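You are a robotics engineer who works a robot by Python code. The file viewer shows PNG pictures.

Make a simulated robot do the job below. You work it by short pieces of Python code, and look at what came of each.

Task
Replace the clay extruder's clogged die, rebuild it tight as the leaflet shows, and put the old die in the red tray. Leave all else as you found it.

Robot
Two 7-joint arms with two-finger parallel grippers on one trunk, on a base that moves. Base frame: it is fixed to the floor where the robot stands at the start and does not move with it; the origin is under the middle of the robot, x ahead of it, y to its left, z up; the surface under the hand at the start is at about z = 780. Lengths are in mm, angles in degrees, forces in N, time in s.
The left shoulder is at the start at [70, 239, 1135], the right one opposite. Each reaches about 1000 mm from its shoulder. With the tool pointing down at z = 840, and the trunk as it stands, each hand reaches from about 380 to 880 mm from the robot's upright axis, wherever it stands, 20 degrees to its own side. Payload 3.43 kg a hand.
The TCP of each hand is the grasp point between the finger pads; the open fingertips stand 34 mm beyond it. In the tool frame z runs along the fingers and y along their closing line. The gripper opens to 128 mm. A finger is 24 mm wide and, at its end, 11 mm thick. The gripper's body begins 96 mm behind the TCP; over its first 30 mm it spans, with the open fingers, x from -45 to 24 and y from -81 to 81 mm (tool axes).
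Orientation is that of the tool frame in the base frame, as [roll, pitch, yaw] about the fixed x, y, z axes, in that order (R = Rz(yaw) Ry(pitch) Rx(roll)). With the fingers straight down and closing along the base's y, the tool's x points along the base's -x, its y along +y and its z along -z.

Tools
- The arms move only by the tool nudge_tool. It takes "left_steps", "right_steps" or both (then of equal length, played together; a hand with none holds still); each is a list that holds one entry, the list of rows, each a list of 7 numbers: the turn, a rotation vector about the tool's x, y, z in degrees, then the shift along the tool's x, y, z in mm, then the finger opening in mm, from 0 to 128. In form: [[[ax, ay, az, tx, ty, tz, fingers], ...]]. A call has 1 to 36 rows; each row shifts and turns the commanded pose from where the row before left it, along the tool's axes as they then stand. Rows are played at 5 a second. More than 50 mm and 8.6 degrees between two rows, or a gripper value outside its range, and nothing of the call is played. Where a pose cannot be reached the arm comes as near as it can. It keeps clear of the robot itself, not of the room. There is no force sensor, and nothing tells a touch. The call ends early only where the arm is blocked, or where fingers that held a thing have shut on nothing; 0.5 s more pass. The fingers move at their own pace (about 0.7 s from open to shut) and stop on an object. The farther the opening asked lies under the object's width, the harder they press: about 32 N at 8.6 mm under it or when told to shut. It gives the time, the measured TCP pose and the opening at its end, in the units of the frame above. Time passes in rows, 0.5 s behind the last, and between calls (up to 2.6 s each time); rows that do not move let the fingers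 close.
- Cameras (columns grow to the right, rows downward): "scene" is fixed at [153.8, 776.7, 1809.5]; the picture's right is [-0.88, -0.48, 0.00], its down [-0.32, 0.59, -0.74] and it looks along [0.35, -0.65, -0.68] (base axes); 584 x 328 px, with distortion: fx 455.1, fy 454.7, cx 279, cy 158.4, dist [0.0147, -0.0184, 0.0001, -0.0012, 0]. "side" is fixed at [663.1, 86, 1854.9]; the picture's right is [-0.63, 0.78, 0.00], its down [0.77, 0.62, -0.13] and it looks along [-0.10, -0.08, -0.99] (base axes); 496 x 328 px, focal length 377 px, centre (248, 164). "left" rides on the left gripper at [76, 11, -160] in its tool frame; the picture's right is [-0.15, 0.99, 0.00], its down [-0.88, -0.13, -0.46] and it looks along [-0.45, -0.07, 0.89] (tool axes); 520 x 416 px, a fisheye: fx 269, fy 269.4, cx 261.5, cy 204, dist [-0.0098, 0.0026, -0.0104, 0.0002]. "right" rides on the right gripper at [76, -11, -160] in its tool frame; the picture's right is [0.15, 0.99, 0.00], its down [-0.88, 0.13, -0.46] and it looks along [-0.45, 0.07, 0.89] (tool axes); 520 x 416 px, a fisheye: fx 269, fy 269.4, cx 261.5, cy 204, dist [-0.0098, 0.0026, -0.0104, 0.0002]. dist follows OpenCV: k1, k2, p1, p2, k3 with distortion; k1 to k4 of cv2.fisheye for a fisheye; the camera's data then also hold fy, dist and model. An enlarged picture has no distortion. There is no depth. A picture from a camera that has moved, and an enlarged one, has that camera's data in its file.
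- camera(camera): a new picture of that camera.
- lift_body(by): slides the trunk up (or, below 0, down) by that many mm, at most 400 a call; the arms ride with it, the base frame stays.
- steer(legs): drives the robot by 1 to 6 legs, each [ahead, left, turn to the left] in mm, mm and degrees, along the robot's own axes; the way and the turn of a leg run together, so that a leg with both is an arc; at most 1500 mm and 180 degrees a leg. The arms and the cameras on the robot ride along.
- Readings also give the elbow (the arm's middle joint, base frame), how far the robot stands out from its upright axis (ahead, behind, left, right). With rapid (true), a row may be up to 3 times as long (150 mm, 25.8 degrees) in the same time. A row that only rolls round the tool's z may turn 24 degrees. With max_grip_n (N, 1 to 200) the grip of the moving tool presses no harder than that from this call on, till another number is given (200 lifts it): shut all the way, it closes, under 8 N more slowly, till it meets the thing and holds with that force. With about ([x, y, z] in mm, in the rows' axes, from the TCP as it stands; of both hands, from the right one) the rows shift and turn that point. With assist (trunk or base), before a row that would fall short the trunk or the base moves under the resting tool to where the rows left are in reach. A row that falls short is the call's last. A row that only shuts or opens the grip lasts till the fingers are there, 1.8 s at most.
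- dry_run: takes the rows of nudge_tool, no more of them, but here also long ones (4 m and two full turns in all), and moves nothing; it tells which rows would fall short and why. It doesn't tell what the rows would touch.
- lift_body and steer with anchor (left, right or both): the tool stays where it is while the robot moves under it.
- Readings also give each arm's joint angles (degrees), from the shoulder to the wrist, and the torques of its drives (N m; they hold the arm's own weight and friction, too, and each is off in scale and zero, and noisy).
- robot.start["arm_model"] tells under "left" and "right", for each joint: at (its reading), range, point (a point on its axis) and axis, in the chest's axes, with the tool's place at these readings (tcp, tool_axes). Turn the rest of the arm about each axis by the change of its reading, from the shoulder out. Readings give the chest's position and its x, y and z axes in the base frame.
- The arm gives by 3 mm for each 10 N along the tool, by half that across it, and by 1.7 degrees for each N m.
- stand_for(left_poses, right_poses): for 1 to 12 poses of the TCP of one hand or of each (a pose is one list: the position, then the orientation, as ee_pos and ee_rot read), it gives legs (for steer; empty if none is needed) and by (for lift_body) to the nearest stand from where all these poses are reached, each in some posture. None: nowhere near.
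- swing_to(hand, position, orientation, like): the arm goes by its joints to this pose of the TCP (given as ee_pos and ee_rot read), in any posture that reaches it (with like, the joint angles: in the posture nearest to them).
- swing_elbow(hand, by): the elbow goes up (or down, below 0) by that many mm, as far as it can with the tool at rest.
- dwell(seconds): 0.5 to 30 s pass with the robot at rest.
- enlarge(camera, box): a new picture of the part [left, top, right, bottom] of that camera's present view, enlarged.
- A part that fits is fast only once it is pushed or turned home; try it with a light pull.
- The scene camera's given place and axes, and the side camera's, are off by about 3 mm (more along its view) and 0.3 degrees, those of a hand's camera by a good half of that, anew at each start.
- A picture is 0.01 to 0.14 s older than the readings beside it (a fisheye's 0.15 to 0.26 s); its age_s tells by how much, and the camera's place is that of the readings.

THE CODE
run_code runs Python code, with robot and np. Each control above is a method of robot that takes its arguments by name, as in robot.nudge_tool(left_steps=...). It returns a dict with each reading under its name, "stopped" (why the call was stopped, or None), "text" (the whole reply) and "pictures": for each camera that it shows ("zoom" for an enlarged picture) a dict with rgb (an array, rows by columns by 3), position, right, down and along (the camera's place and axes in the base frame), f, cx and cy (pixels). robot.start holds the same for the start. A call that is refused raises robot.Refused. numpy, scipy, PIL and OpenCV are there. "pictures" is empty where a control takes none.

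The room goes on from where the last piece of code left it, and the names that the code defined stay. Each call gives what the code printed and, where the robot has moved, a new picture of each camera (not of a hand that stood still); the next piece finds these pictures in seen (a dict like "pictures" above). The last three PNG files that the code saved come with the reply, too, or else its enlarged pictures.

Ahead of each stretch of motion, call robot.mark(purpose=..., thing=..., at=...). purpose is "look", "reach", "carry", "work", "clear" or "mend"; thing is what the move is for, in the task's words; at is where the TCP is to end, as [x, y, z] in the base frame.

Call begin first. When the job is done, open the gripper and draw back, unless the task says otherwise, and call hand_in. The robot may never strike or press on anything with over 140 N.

Request:
begin()

```text
The code runs in /workdir/runs/start0.
t: 0.0
left_ee_pos: [614.6, 105.2, 1076.7]
left_ee_rot: [-180.0, -0.1, 179.9]
left_opening: 127.8
left_joint angles: [93.1, 22.8, -65.7, 91.5, 93.7, -115.3, 70.1]
left_joint torques: [28.77, -0.85, 9.53, -1.2, -0.02, -0.06, 0.0]
left_elbow: [474.9, 377.1, 1171.3]
right_ee_pos: [622.2, -417.4, 1129.1]
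right_ee_rot: [-180.0, -0.2, -179.9]
right_opening: 128.1
right_joint angles: [100.3, -16.6, 68.4, 82.7, -97.2, -115.3, -69.6]
right_joint torques: [28.64, 0.01, -13.32, 0.15, 0.14, 0.01, 0.36]
right_elbow: [482.1, -143.5, 1222.8]
trunk travel left (down, up): [-615.0, 325.0]
robot x, y, heading: [-1.4, -1.5, 0.0]
stands out: [674.0, 299.0, 460.0, 499.0]
chest position: [5.9, 0.6, 1135.2]
chest axes: [[1.0, 0.0, -0.0049], [0.0, 1.0, -0.0001], [0.0049, 0.0001, 1.0]]
at 0 s; pictures: scene, right, left, side
```

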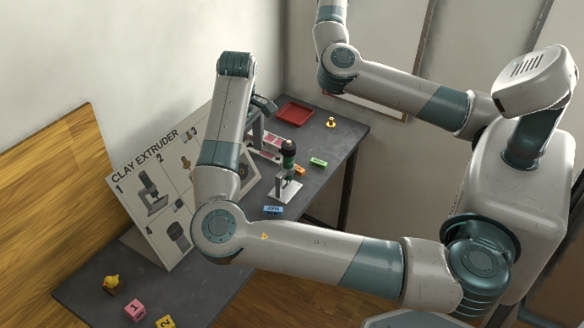

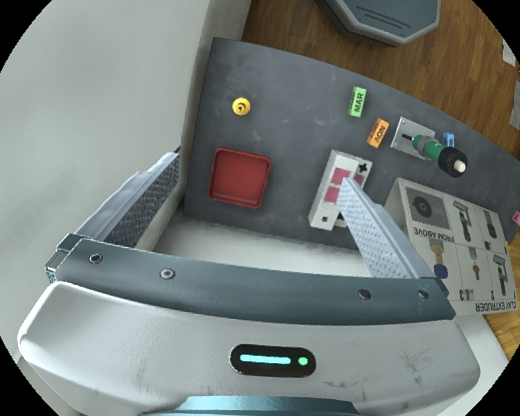

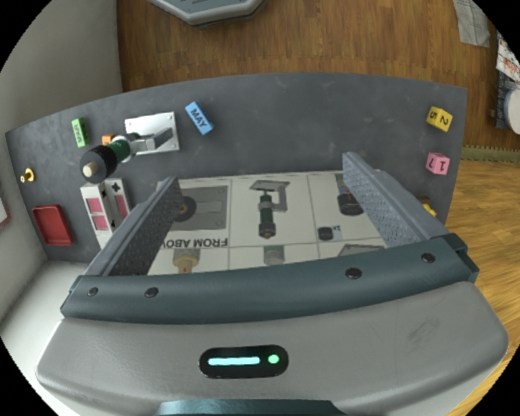

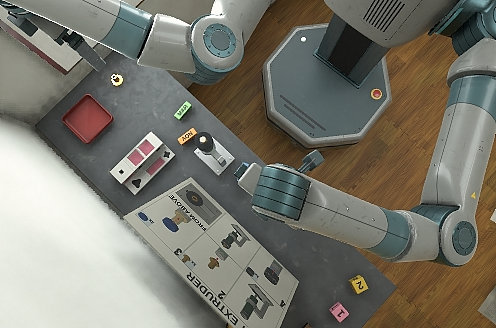

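```python
from PIL import Image
def save(p,name,scale=1):
    im=Image.fromarray(np.asarray(p['rgb']).astype('uint8'))
    if scale!=1: im=im.resize((int(im.width*scale),int(im.height*scale)),Image.LANCZOS)
    im.save(name)
def zoom(cam,box,name=None,scale=1):
    r=robot.enlarge(camera=cam,box=box)
    p=r['pictures']['zoom']
    if name: save(p,name,scale)
    return p
p=zoom('side',[115,165,310,328],'a.png'); print(p['rgb'].shape, {k:v for k,v in p.items() if k!='rgb'})
zoom('scene',[95,100,270,280],'b.png')
zoom('right',[380,165,520,330],'c.png')
print(robot.start.keys()); print(robot.start['arm_model'])
```

```text
(328, 496, 3) {'position': array([ 663.1,   86. , 1854.9]), 'right': array([-0.6273,  0.7788,  0.    ]), 'down': array([ 0.7725,  0.6222, -0.1268]), 'along': array([-0.0987, -0.0795, -0.9919]), 'f': 758.7, 'cx': 319.4, 'cy': -2.0, 'age_s': 0.091}
dict_keys(['stopped', 'text', 't', 'left_ee_pos', 'left_ee_rot', 'left_opening', 'left_joint angles', 'left_joint torques', 'left_elbow', 'right_ee_pos', 'right_ee_rot', 'right_opening', 'right_joint angles', 'right_joint torques', 'right_elbow', 'trunk travel left (down, up)', 'robot x, y, heading', 'stands out', 'chest position', 'chest axes', 'pictures', 'arm_model'])
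{'left': {'at': [93.14, 22.8, -65.74, 91.5, 93.72, -115.29, 70.14], 'range': [[-66.0, 170.0], [-23.0, 147.0], [-147.0, 147.0], [2.0, 144.0], [-164.0, 164.0], [-115.0, 115.0], [-172.0, 172.0]], 'point': [[64.4, 163.2, 0.7], [64.4, 239.3, 0.7], [182.7, 289.1, 7.8], [469.4, 377.9, 38.3], [532.4, 298.3, 86.8], [602.0, 103.6, 185.1], [602.5, 103.7, 130.1]], 'axis': [[0.0, -1.0, -0.0001], [-0.0596, -0.0001, 0.9982], [-0.9202, -0.3875, -0.055], [0.2133, -0.3788, -0.9006], [-0.304, 0.8503, -0.4296], [-0.9404, -0.3401, -0.0077], [-0.0082, -0.0002, 1.0]], 'slides': [False, False, False, False, False, False, False], 'tcp': [603.9, 103.7, -50.9], 'tool_axes': [[-1.0, -0.0003, -0.0082], [-0.0003, 1.0, 0.0002], [0.0082, 0.0002, -1.0]]}, 'right': {'at': [100.28, -16.64, 68.42, 82.7, -97.25, -115.27, -69.6], 'range': [[-66.0, 170.0], [-23.0, 147.0], [-147.0, 147.0], [2.0, 144.0], [-164.0, 164.0], [-115.0, 115.0], [-172.0, 172.0]], 'point': [[64.4, -163.4, 0.7], [64.4, -239.5, 0.7], [185.5, -202.7, 23.2], [474.3, -146.0, 89.3], [537.7, -224.3, 139.5], [609.2, -418.2, 237.7], [609.7, -418.2, 182.7]], 'axis': [[0.0, -1.0, -0.0001], [0.1832, 0.0001, -0.9831], [0.9419, 0.2863, 0.1756], [0.2739, -0.3523, -0.8949], [0.3125, -0.8474, 0.4293], [-0.9368, -0.3496, -0.0081], [0.0085, 0.0004, -1.0]], 'slides': [False, False, False, False, False, False, False], 'tcp': [611.2, -418.1, 1.7], 'tool_axes': [[-1.0, -0.0012, -0.0085], [-0.0012, 1.0, 0.0004], [0.0085, 0.0004, -1.0]]}}
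at 0 s; pictures: a.png, b.png, c.png
```

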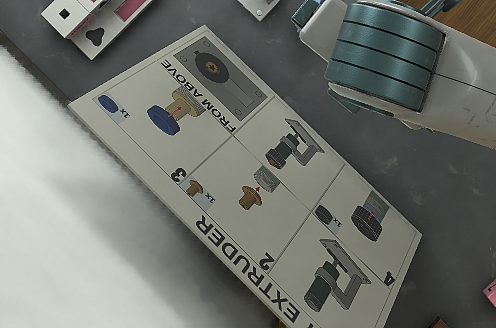

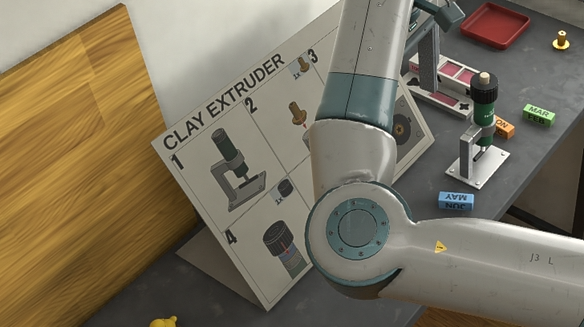

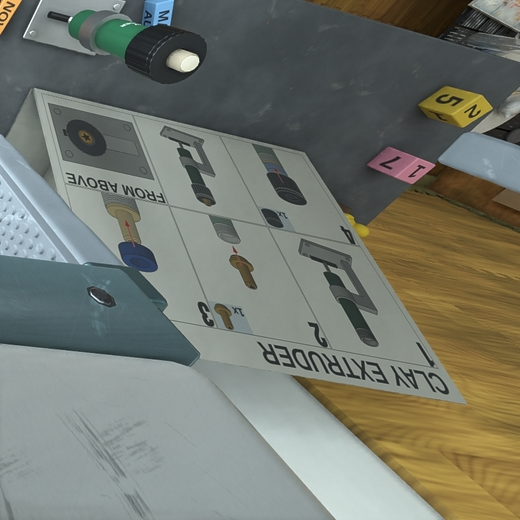

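```python
import cv2
def rot_save(p,name,ang,scale=2):
    im=Image.fromarray(np.asarray(p['rgb']).astype('uint8'))
    im=im.resize((int(im.width*scale),int(im.height*scale)),Image.LANCZOS).rotate(ang,expand=True,resample=Image.BICUBIC)
    im.save(name)
p=zoom('side',[125,178,225,244]); rot_save(p,'a.png',-128)
p=zoom('side',[165,216,265,282]); rot_save(p,'b.png',-128)
p=zoom('side',[210,250,310,325]); rot_save(p,'c.png',-128)
```

```text
at 0 s; pictures: a.png, b.png, c.png
```

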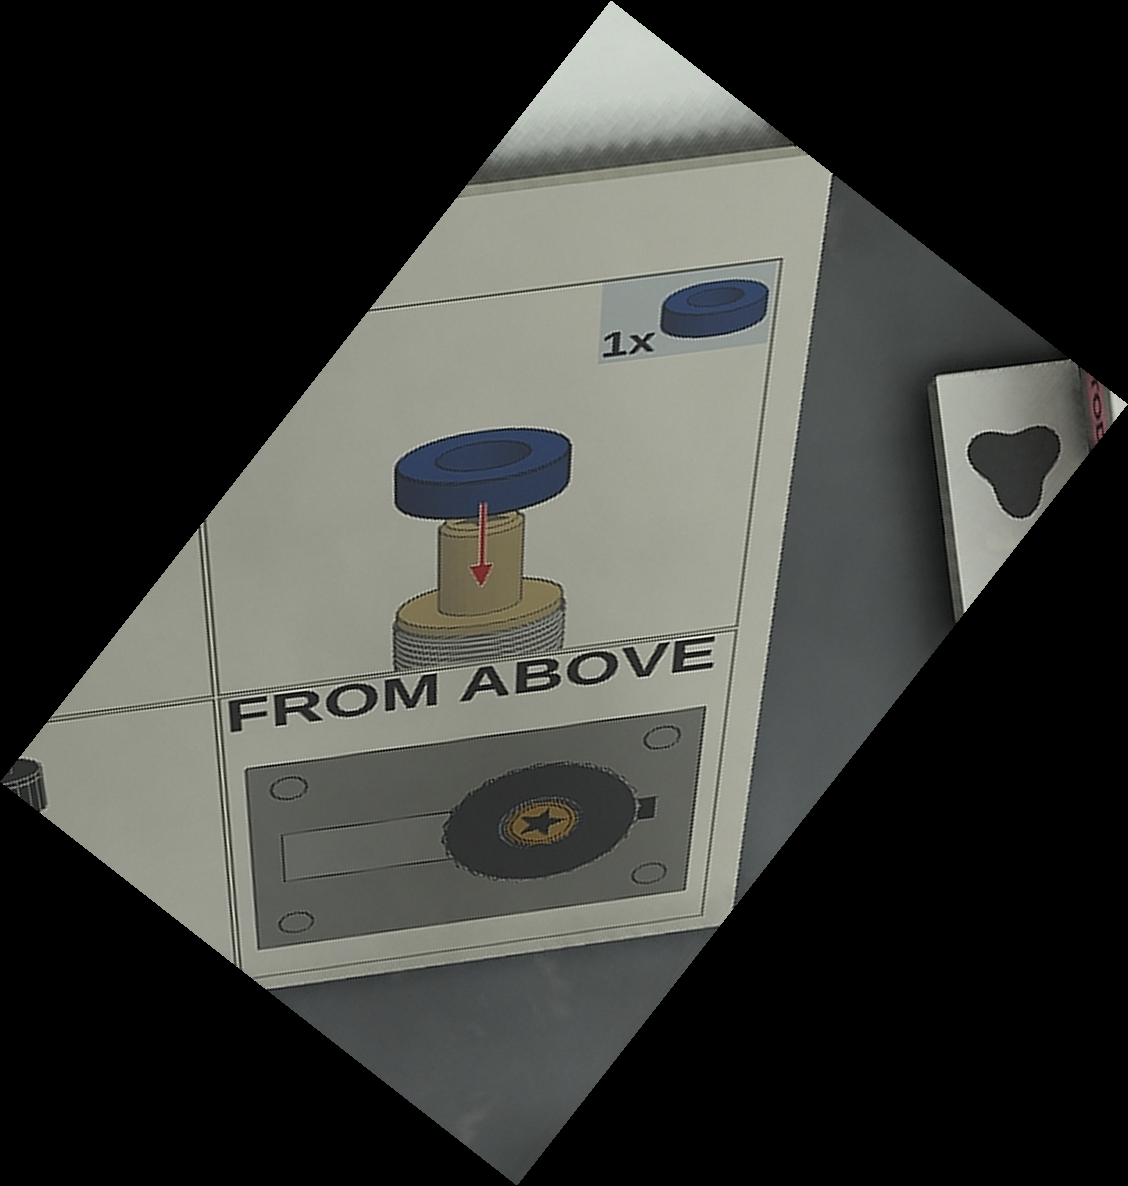

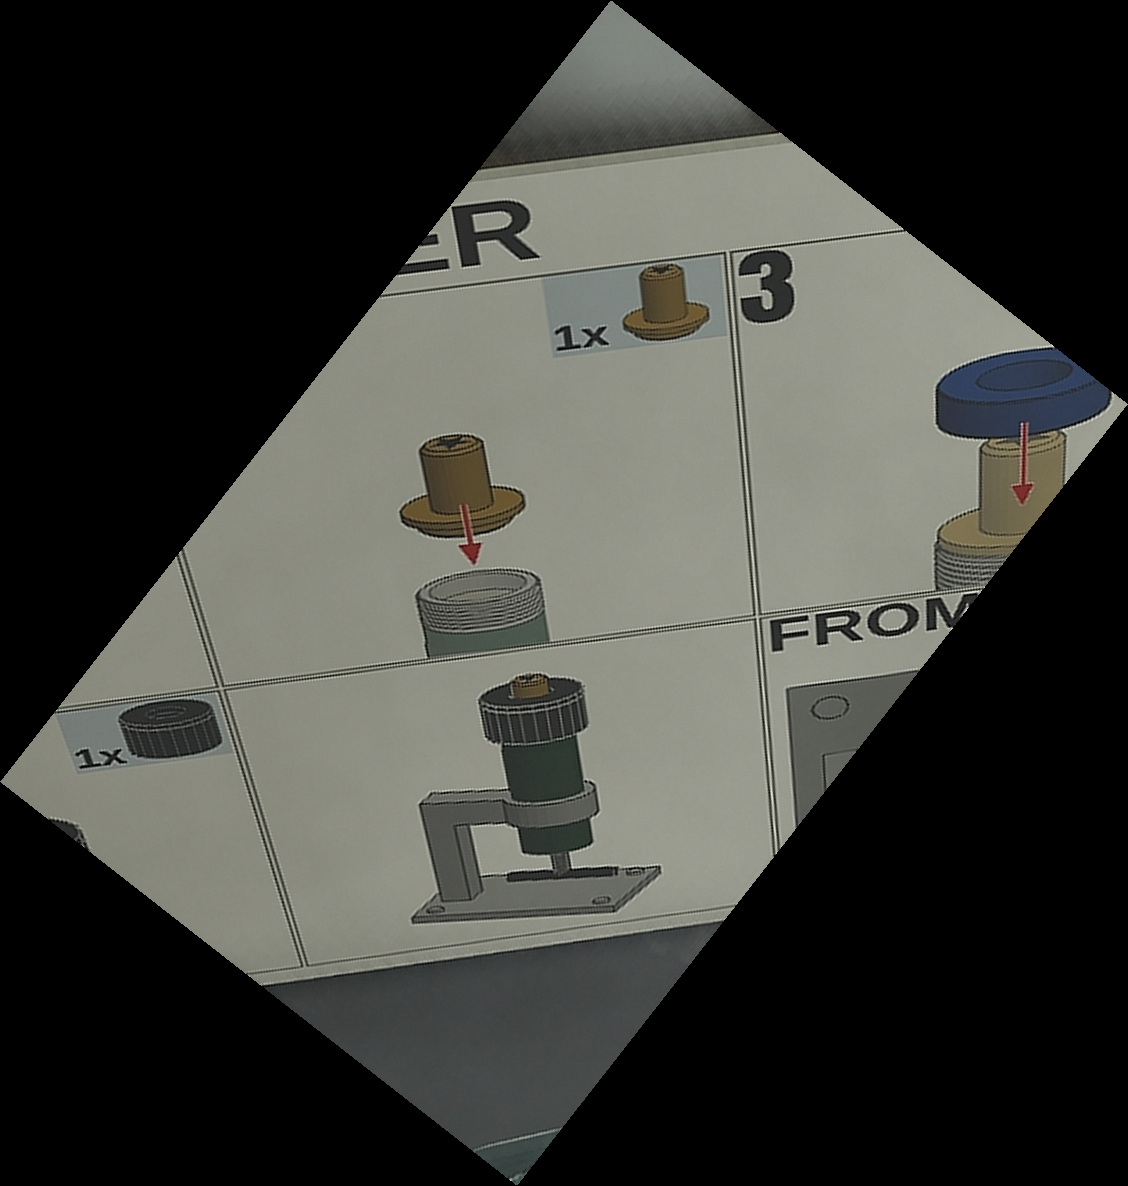

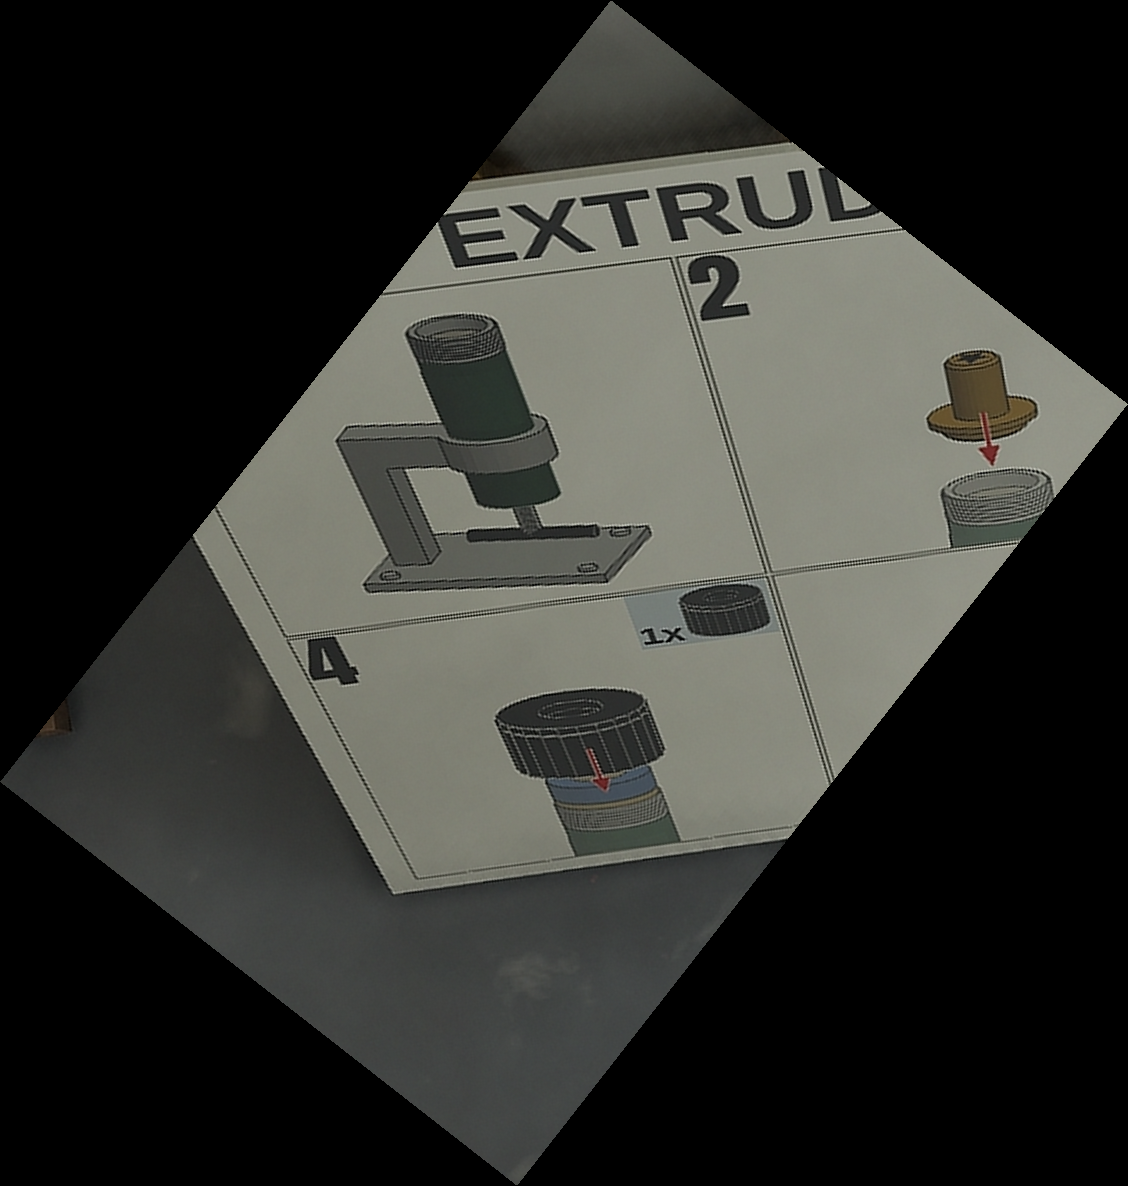

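```python
zoom('scene',[240,135,340,210],'a.png',2)
zoom('right',[385,105,475,185],'b.png',1.7)
zoom('left',[70,100,190,200],'c.png',1.7)
```

```text
at 0 s; pictures: a.png, b.png, c.png
```

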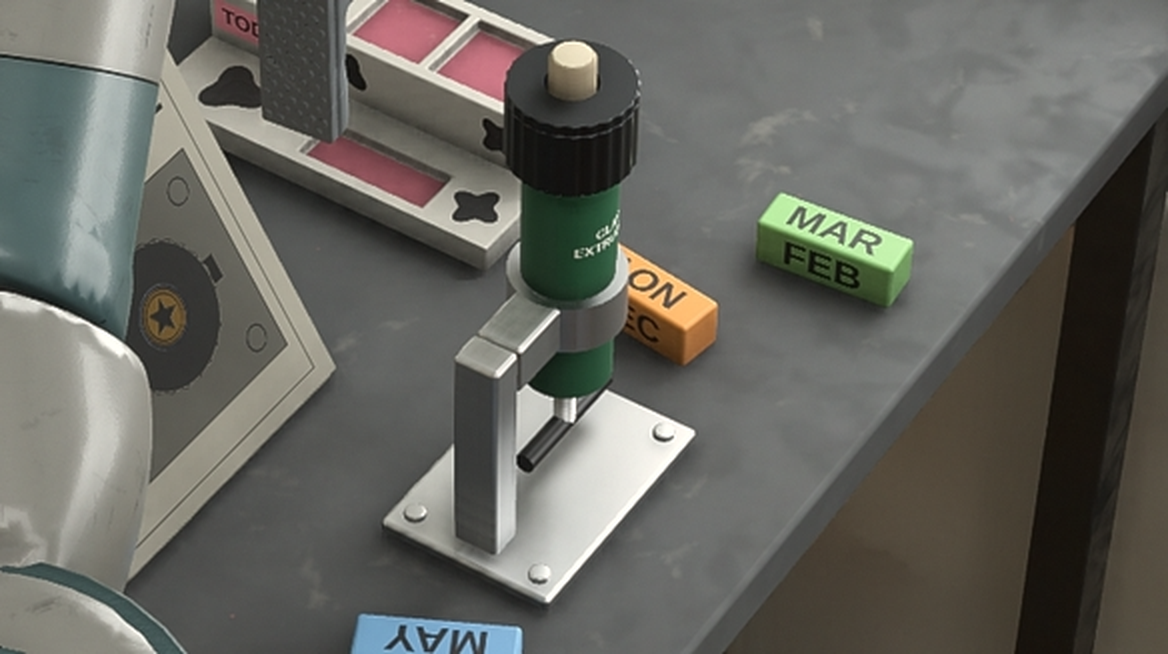

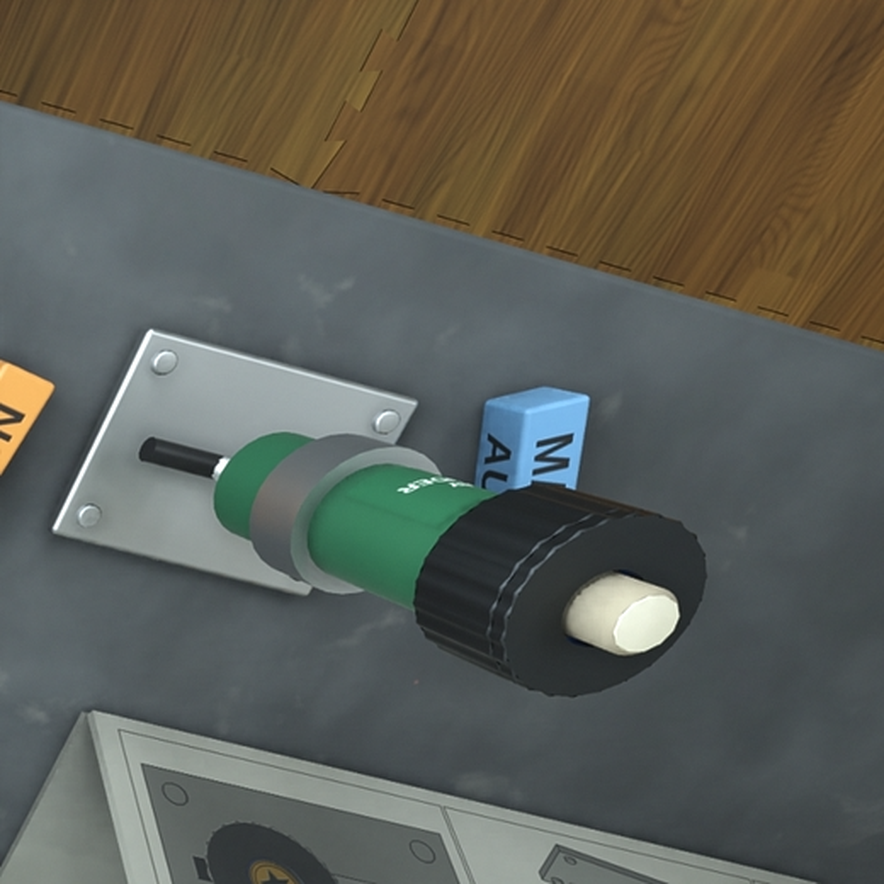

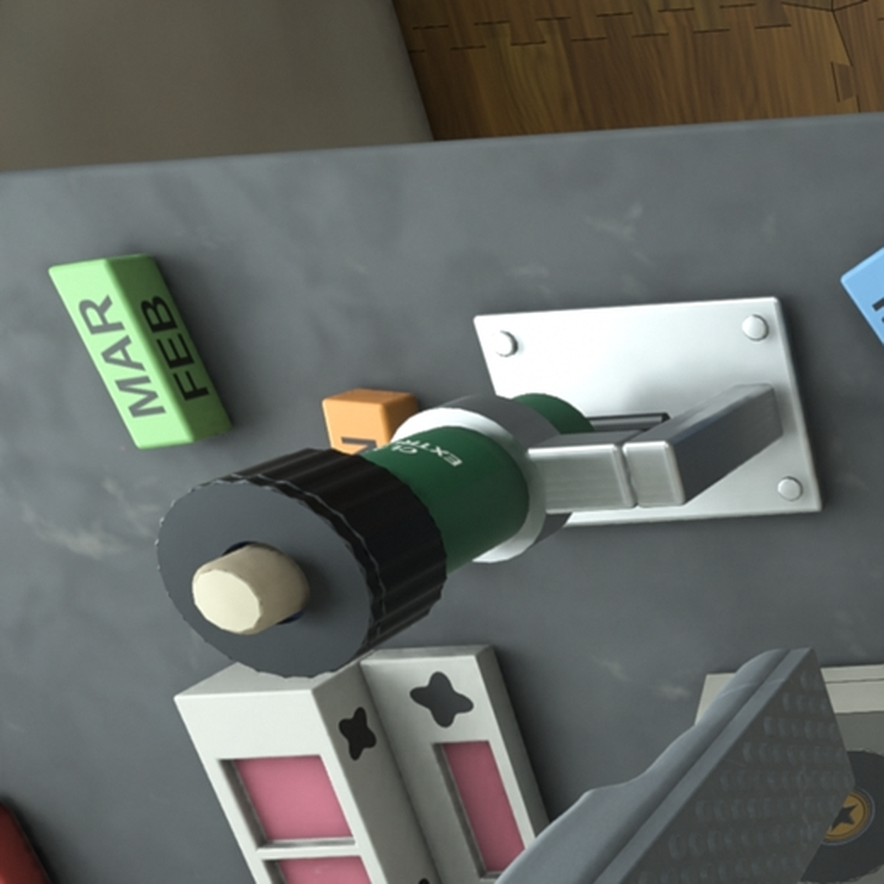

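```python
Z={}
Z['sc_die']=zoom('scene',[265,90,362,145],'a.png',2)
Z['r_die']=zoom('right',[205,75,280,140],'b.png',2)
Z['s_die']=zoom('side',[55,65,160,145],'c.png',2)
for k,p in Z.items(): print(k,p['rgb'].shape,{k:v for k,v in p.items() if k!='rgb'})
```

```text
sc_die (327, 584, 3) {'position': array([ 153.8,  776.7, 1809.5]), 'right': array([-0.8778, -0.479 ,  0.    ]), 'down': array([-0.3245,  0.5947, -0.7355]), 'along': array([ 0.3523, -0.6456, -0.6775]), 'f': 2705.3, 'cx': 86.9, 'cy': 407.0, 'age_s': 0.077}
r_die (520, 520, 3) {'position': array([ 547.4, -430.2, 1288.4]), 'right': array([-1.474e-01,  9.890e-01,  7.000e-04]), 'down': array([0.8813, 0.131 , 0.4541]), 'along': array([ 0.4491,  0.0676, -0.8909]), 'f': 1694.2, 'cx': 393.1, 'cy': 914.0, 'age_s': 0.209}
s_die (328, 496, 3) {'position': array([ 663.1,   86. , 1854.9]), 'right': array([-0.6273,  0.7788,  0.    ]), 'down': array([ 0.7725,  0.6222, -0.1268]), 'along': array([-0.0987, -0.0795, -0.9919]), 'f': 1545.9, 'cx': 824.1, 'cy': 405.9, 'age_s': 0.091}
at 0 s; pictures: a.png, b.png, c.png
```

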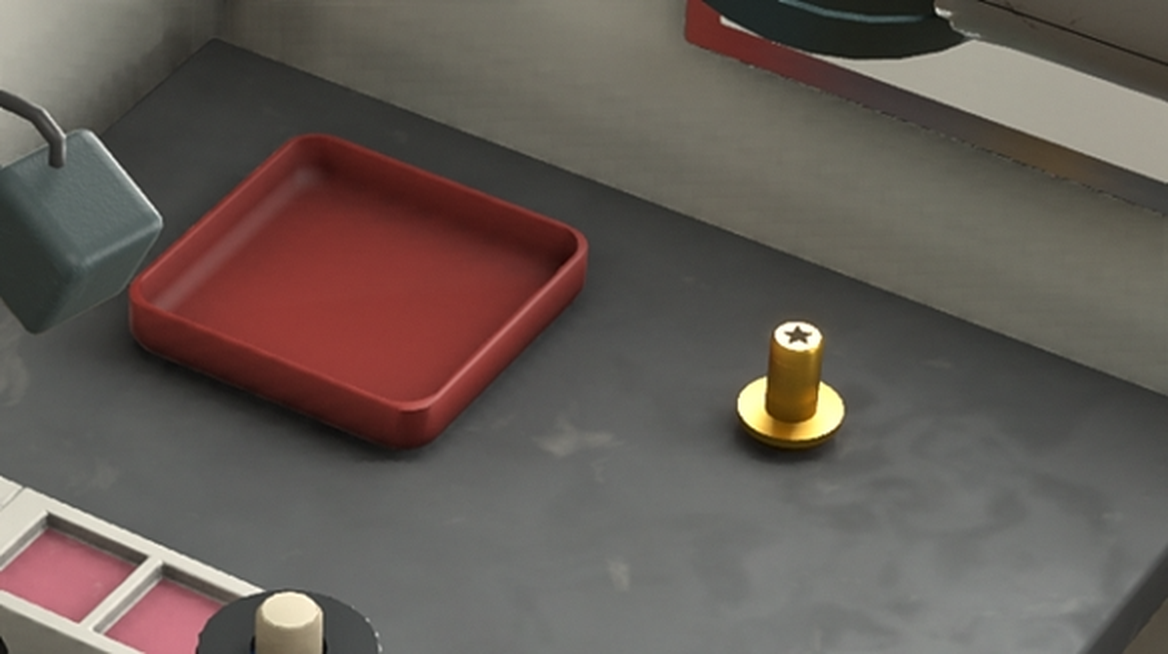

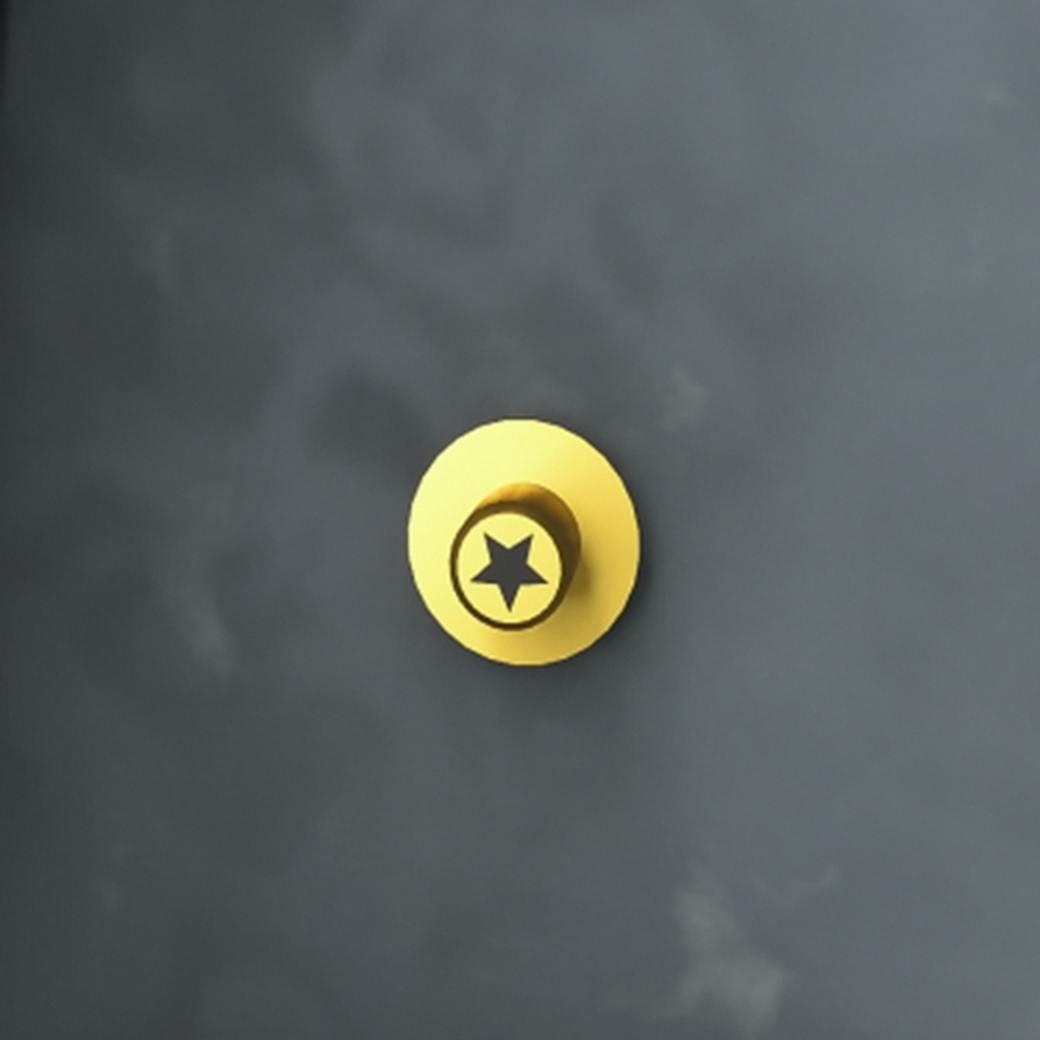

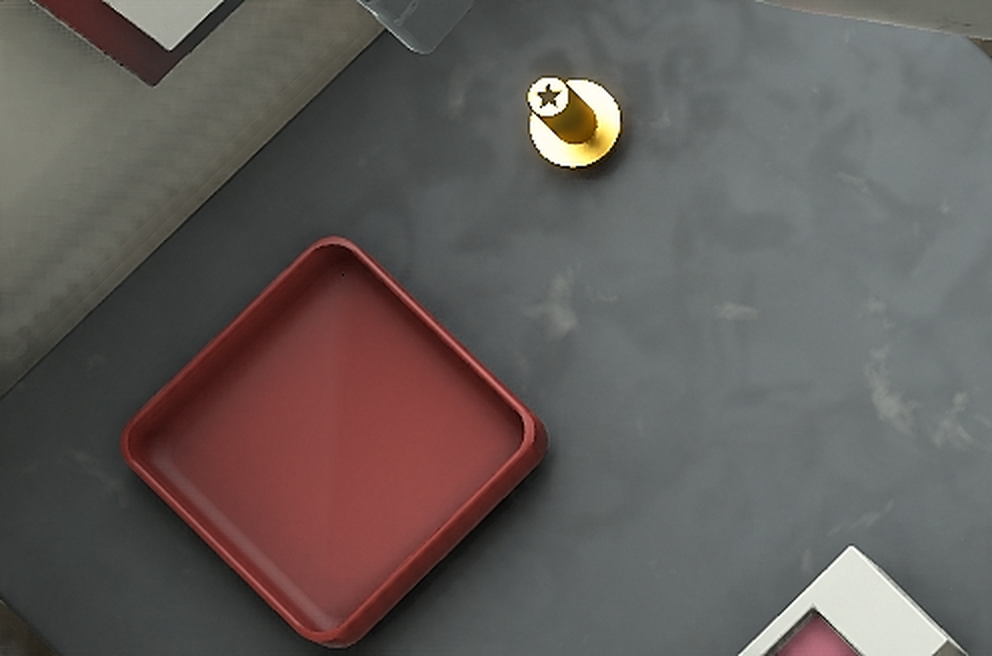

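```python
Z['sc_cap']=zoom('scene',[240,135,340,210])
Z['r_cap']=zoom('right',[385,105,475,185],'a.png',2)
Z['l_cap']=zoom('left',[70,100,190,200],'b.png',2)
Z['s_cap']=zoom('side',[165,122,248,177],'c.png',2)
for k,p in Z.items(): print(k,p['rgb'].shape,{k:v for k,v in p.items() if k!='rgb'})
```

```text
sc_die (327, 584, 3) {'position': array([ 153.8,  776.7, 1809.5]), 'right': array([-0.8778, -0.479 ,  0.    ]), 'down': array([-0.3245,  0.5947, -0.7355]), 'along': array([ 0.3523, -0.6456, -0.6775]), 'f': 2705.3, 'cx': 86.9, 'cy': 407.0, 'age_s': 0.077}
r_die (520, 520, 3) {'position': array([ 547.4, -430.2, 1288.4]), 'right': array([-1.474e-01,  9.890e-01,  7.000e-04]), 'down': array([0.8813, 0.131 , 0.4541]), 'along': array([ 0.4491,  0.0676, -0.8909]), 'f': 1694.2, 'cx': 393.1, 'cy': 914.0, 'age_s': 0.209}
s_die (328, 496, 3) {'position': array([ 663.1,   86. , 1854.9]), 'right': array([-0.6273,  0.7788,  0.    ]), 'down': array([ 0.7725,  0.6222, -0.1268]), 'along': array([-0.0987, -0.0795, -0.9919]), 'f': 1545.9, 'cx': 824.1, 'cy': 405.9, 'age_s': 0.091}
sc_cap (327, 584, 3) {'position': array([ 153.8,  776.7, 1809.5]), 'right': array([-0.8778, -0.479 ,  0.    ]), 'down': array([-0.3245,  0.5947, -0.7355]), 'along': array([ 0.3523, -0.6456, -0.6775]), 'f': 1986.4, 'cx': 244.0, 'cy': 102.0, 'age_s': 0.077}
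r_cap (520, 520, 3) {'position': array([ 547.4, -430.2, 1288.4]), 'right': array([-1.474e-01,  9.890e-01,  7.000e-04]), 'down': array([0.8813, 0.131 , 0.4541]), 'along': array([ 0.4491,  0.0676, -0.8909]), 'f': 851.2, 'cx': -422.6, 'cy': 510.4, 'age_s': 0.209}
l_cap (520, 520, 3) {'position': array([ 539.8,  116. , 1237.1]), 'right': array([1.459e-01, 9.893e-01, 5.000e-04]), 'down': array([ 0.8808, -0.1301,  0.4552]), 'along': array([ 0.4504, -0.066 , -0.8905]), 'f': 783.7, 'cx': 733.3, 'cy': 464.7, 'age_s': 0.232}
s_cap (328, 496, 3) {'position': array([ 663.1,   86. , 1854.9]), 'right': array([-0.6273,  0.7788,  0.    ]), 'down': array([ 0.7725,  0.6222, -0.1268]), 'along': array([-0.0987, -0.0795, -0.9919]), 'f': 2248.6, 'cx': 495.5, 'cy': 250.5, 'age_s': 0.091}
at 0 s; pictures: a.png, b.png, c.png
```

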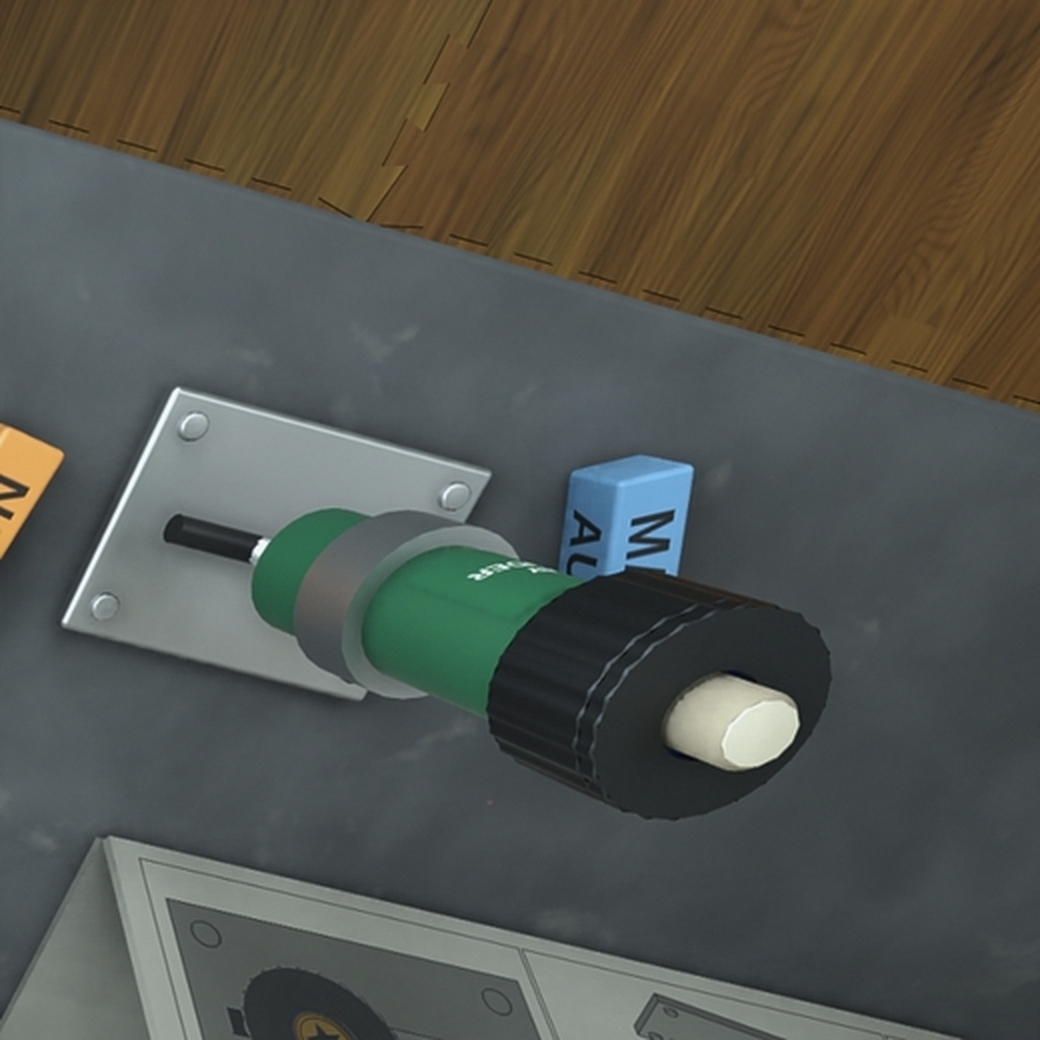

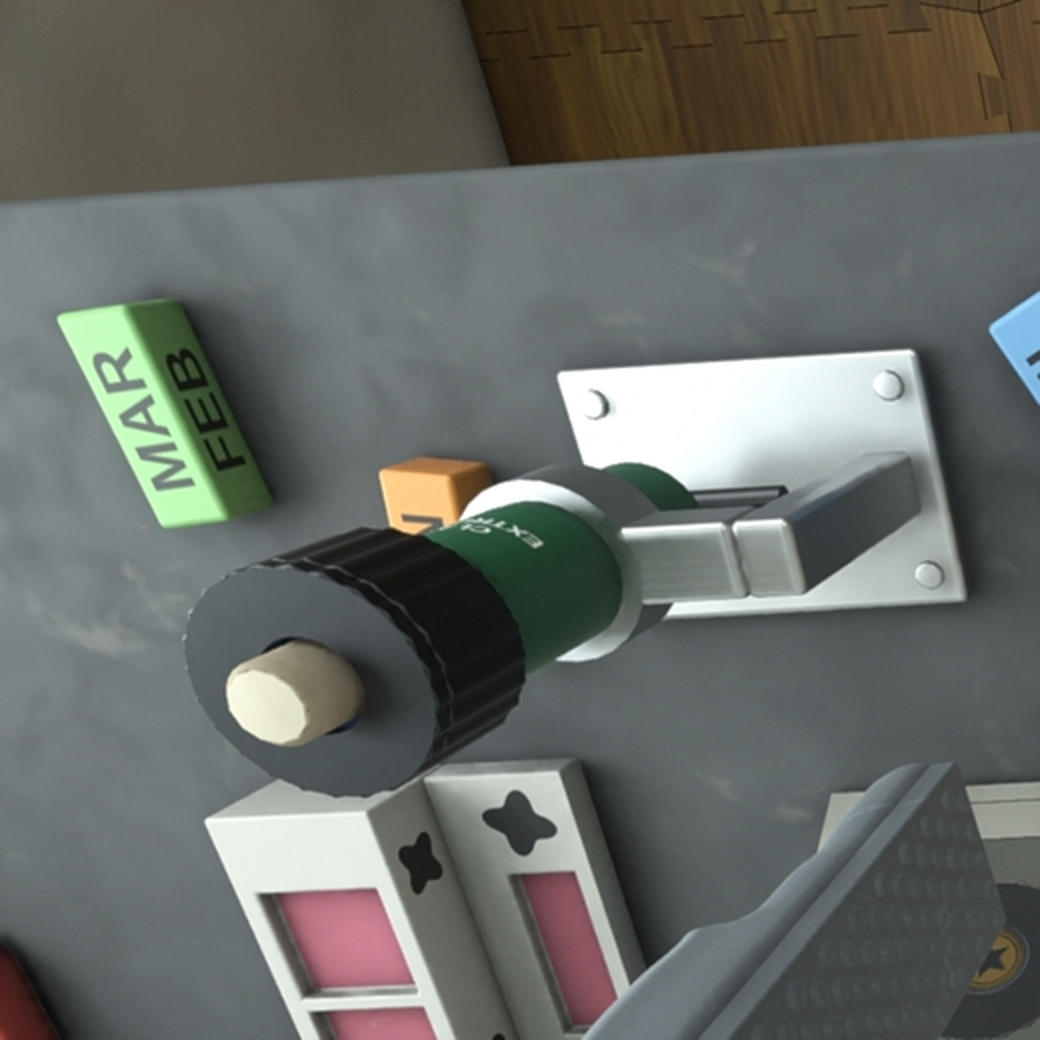

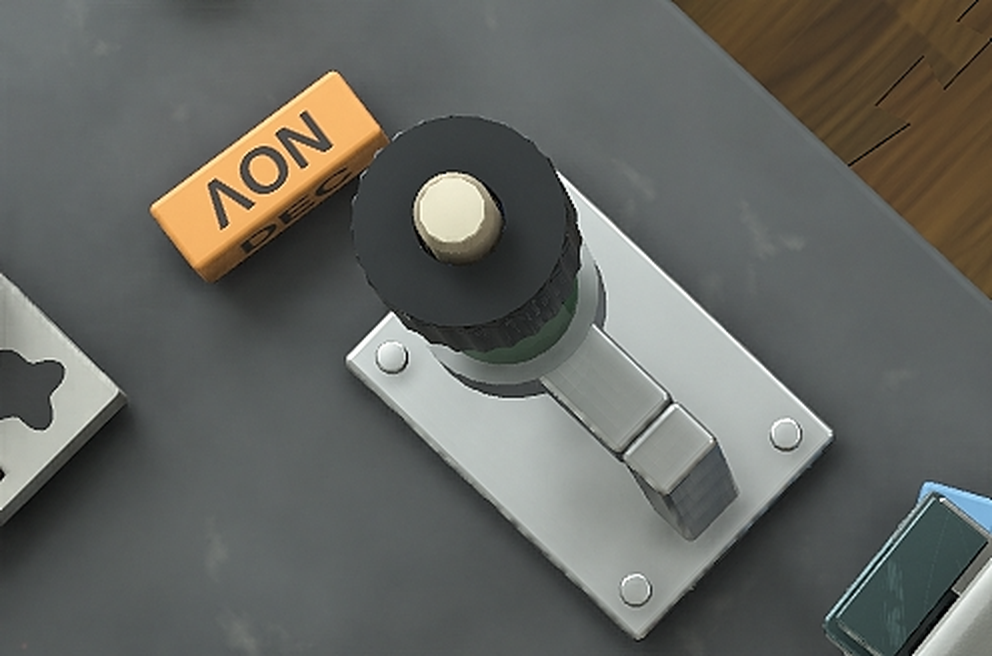

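```python
from scipy.spatial.transform import Rotation as Rot
from scipy.optimize import least_squares
np.set_printoptions(precision=2,suppress=True,linewidth=160)
def ray(p,u,v,s=2):
    u=u/s;v=v/s
    d=np.array(p['along'])+np.array(p['right'])*(u-p['cx'])/p['f']+np.array(p['down'])*(v-p['cy'])/p['f']
    return np.array(p['position'],float),d/np.linalg.norm(d)
def tri(obs):
    A=np.zeros((3,3));b=np.zeros(3);rs=[]
    for k,u,v in obs:
        o,d=ray(Z[k] if isinstance(k,str) else k,u,v);M=np.eye(3)-np.outer(d,d);A+=M;b+=M@o;rs.append((o,d,M))
    X=np.linalg.solve(A,b)
    return X,np.array([np.linalg.norm(M@(X-o)) for o,d,M in rs])
def onz(k,u,v,z,s=2):
    o,d=ray(Z[k] if isinstance(k,str) else k,u,v,s);return o+d*(z-o[2])/d[2]
def proj(p,X,s=2):
    D=np.asarray(X,float)-p['position'];w=D@p['along']
    return np.stack([(D@p['right'])/w*p['f']+p['cx'],(D@p['down'])/w*p['f']+p['cy']],-1)*s
print('old tip',tri([('sc_cap',573,54),('r_cap',761,734),('l_cap',267,707),('s_cap',451,208)]))
print('cap top',tri([('sc_cap',573,83),('r_cap',710,712),('l_cap',311,682),('s_cap',460,220)]))
print('new tip',tri([('sc_die',798,334),('r_die',509,568),('s_die',548,96)]))
print('new flange',tri([('sc_die',791,408),('r_die',524,542),('s_die',575,123)]))
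print('bolt1',tri([('sc_cap',539,572),('r_cap',456,496),('l_cap',888,385),('s_cap',786,433)]))
print('bolt2',tri([('sc_cap',415,511),('l_cap',928,574),('s_cap',636,589)]))
print('bolt3',tri([('sc_cap',663,430),('r_cap',195,426),('l_cap',593,404)]))
print('bolt4',tri([('r_cap',106,606),('s_cap',392,356)]))
print('stain',tri([('sc_cap',310,577),('l_cap',713,783),('s_cap',216,560)]))
print('stain2',tri([('sc_die',563,441),('s_die',557,316)]))
print('tray',tri([('sc_die',410,408),('s_die',535,436)]),tri([('sc_die',312,136),('s_die',124,442)]))
print('post',tri([('sc_cap',486,355),('l_cap',768,556),('s_cap',671,448)]))
```

```text
old tip (array([ 599.79, -106.01,  968.83]), array([4.35, 1.17, 3.03, 3.1 ]))
cap top (array([ 599.4 , -105.96,  956.32]), array([4.39, 1.02, 3.19, 2.87]))
new tip (array([ 607.69, -457.05,  809.23]), array([4.01, 1.19, 3.66]))
new flange (array([ 607.56, -457.16,  780.94]), array([4.11, 1.03, 3.72]))
bolt1 (array([578.56, -47.57, 784.98]), array([4.76, 0.48, 2.67, 3.92]))
bolt2 (array([630.11, -51.76, 785.6 ]), array([4.88, 3.09, 3.71]))
bolt3 (array([ 572.95, -129.41,  784.19]), array([3.81, 0.99, 3.43]))
bolt4 (array([ 621.72, -134.48,  785.92]), array([2.03, 2.03]))
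stain (array([ 708.47, -159.08,  659.05]), array([50.  , 46.75, 21.98]))
stain2 (array([ 664.86, -415.52,  776.12]), array([3.94, 3.94]))
tray (array([ 701.94, -383.45,  796.9 ]), array([3.6, 3.6])) (array([ 793.81, -495.28,  795.12]), array([3.3, 3.3]))
post (array([603.41, -54.19, 873.41]), array([4.53, 2.76, 3.  ]))
at 0 s; pictures: none, as the robot has not moved
```

```python
S=robot.start['pictures']
print({k:v for k,v in S['left'].items() if k!='rgb'})
def rawray(p,u,v):
    K=np.array([[p['f'],0,p['cx']],[0,p.get('fy',p['f']),p['cy']],[0,0,1.]])
    pt=np.array([[[u,v]]],float)
    if 'dist' in p and len(p['dist'])==4: q=cv2.fisheye.undistortPoints(pt,K,np.array(p['dist'],float))[0,0]
    elif 'dist' in p: q=cv2.undistortPoints(pt,K,np.array(p['dist'],float))[0,0]
    else: q=[(u-p['cx'])/p['f'],(v-p['cy'])/p['f']]
    d=p['along']+p['right']*q[0]+p['down']*q[1]
    return p['position'],d/np.linalg.norm(d)
def rawz(p,u,v,z):
    o,d=rawray(p,u,v);return o+d*(z-o[2])/d[2]
def rawtri(obs):
    A=np.zeros((3,3));b=np.zeros(3);rs=[]
    for p,u,v in obs:
        o,d=rawray(p,u,v);M=np.eye(3)-np.outer(d,d);A+=M;b+=M@o;rs.append((o,d,M))
    X=np.linalg.solve(A,b)
    return X,np.array([np.linalg.norm(M@(X-o)) for o,d,M in rs])
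print('wall/floor',onz('l_cap',461,0,0),onz('l_cap',510,163,0),rawz(S['right'],250,3,0),rawz(S['right'],243,38,0))
print('table corners',rawz(S['right'],213,38,778),rawz(S['right'],184,214,778),rawz(S['side'],35,126,778),rawz(S['side'],396,288,778))
print('frame corner',tri([('sc_die',686,42),('s_die',153,86)]))
print('leaflet',rawtri([(S['side'],122,218),(S['scene'],215,97)]),rawtri([(S['scene'],105,177),(S['right'],516,311)]),rawz(S['side'],191,178,780),rawz(S['side'],299,282,780))
for n,(u,v) in dict(MAR=(183,110),NOV=(187,136),MAY=(241,172),cal1=(151,132),cal2=(175,155),cal3=(135,195),cal4=(110,172),c25=(359,284),c17=(339,312)).items(): print(n,rawz(S['side'],u,v,790))
print('MAY',rawz(S['left'],200,118,790))
print('cal top',tri([('l_cap',207,822),('s_die',851,546)]))
save(S['scene'],'a.png',2);save(S['side'],'b.png',2);save(S['right'],'c.png',2)
r=robot.dry_run(right_steps=[[[0,0,0,22,311,110,60]]]);print(r)
r=robot.dry_run(left_steps=[[[0,0,0,14,-211,50,60]]]);print(r)
```

```text
{'position': array([ 539.8,  116. , 1237.1]), 'right': array([0.15, 0.99, 0.  ]), 'down': array([ 0.88, -0.13,  0.46]), 'along': array([ 0.45, -0.07, -0.89]), 'f': 269.0, 'cx': 261.5, 'cy': 204.0, 'fy': 269.4, 'dist': array([-0.01,  0.  , -0.01,  0.  ]), 'model': 'fisheye', 'age_s': 0.232}
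wall/floor [ 363.43 -548.59    0.  ] [ 462.77 -557.52    0.  ] [ 188.44 -535.75    0.  ] [ 369.47 -541.1    -0.  ]
table corners [ 482.11 -528.96  778.  ] [ 854.98 -559.22  778.  ] [ 858.63 -554.22  778.  ] [568.41 534.8  778.  ]
frame corner (array([ 690.57, -551.77,  831.66]), array([3.52, 3.52]))
leaflet (array([ 849.09, -115.  , 1029.7 ]), array([6.26, 6.26])) (array([ 885.3 ,  300.48, 1042.26]), array([0.72, 0.72])) [ 689.85 -101.8   780.  ] [723.73 315.78 780.  ]
MAR [ 552.43 -245.19  790.  ]
NOV [ 603.93 -186.79  790.  ]
MAY [587.44  -0.47 790.  ]
cal1 [ 659.96 -275.02  790.  ]
cal2 [ 667.73 -177.96  790.  ]
cal3 [ 825.42 -192.06  790.  ]
cal4 [ 820.76 -290.14  790.  ]
c25 [624.39 444.74 790.  ]
c17 [717.39 446.5  790.  ]
MAY [590.37   4.2  790.  ]
cal top (array([ 660.33, -263.23,  827.28]), array([0.86, 0.86]))
{'stopped': None, 'text': "right hand would fall short: row 1 (row 1: the arm would meet the robot's body; short by 224.0 mm and 0.0 degrees; another posture of the arm reaches the last pose; with assist the robot looks for a place from which the rows are in reach)", 'right hand would fall short': "row 1 (row 1: the arm would meet the robot's body; short by 224.0 mm and 0.0 degrees; another posture of the arm reaches the last pose; with assist the robot looks for a place from which the rows are in reach)", 'pictures': {}}
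{'stopped': None, 'text': 'left hand would fall short: row 1 (row 1: the arm would meet the other arm; short by 12.0 mm and 0.0 degrees; the last pose is in reach with the trunk moved by 50.0 mm; with assist the robot looks for a place from which the rows are in reach)', 'left hand would fall short': 'row 1 (row 1: the arm would meet the other arm; short by 12.0 mm and 0.0 degrees; the last pose is in reach with the trunk moved by 50.0 mm; with assist the robot looks for a place from which the rows are in reach)', 'pictures': {}}
at 0 s; pictures: scene, side, a.png, b.png, c.png
```

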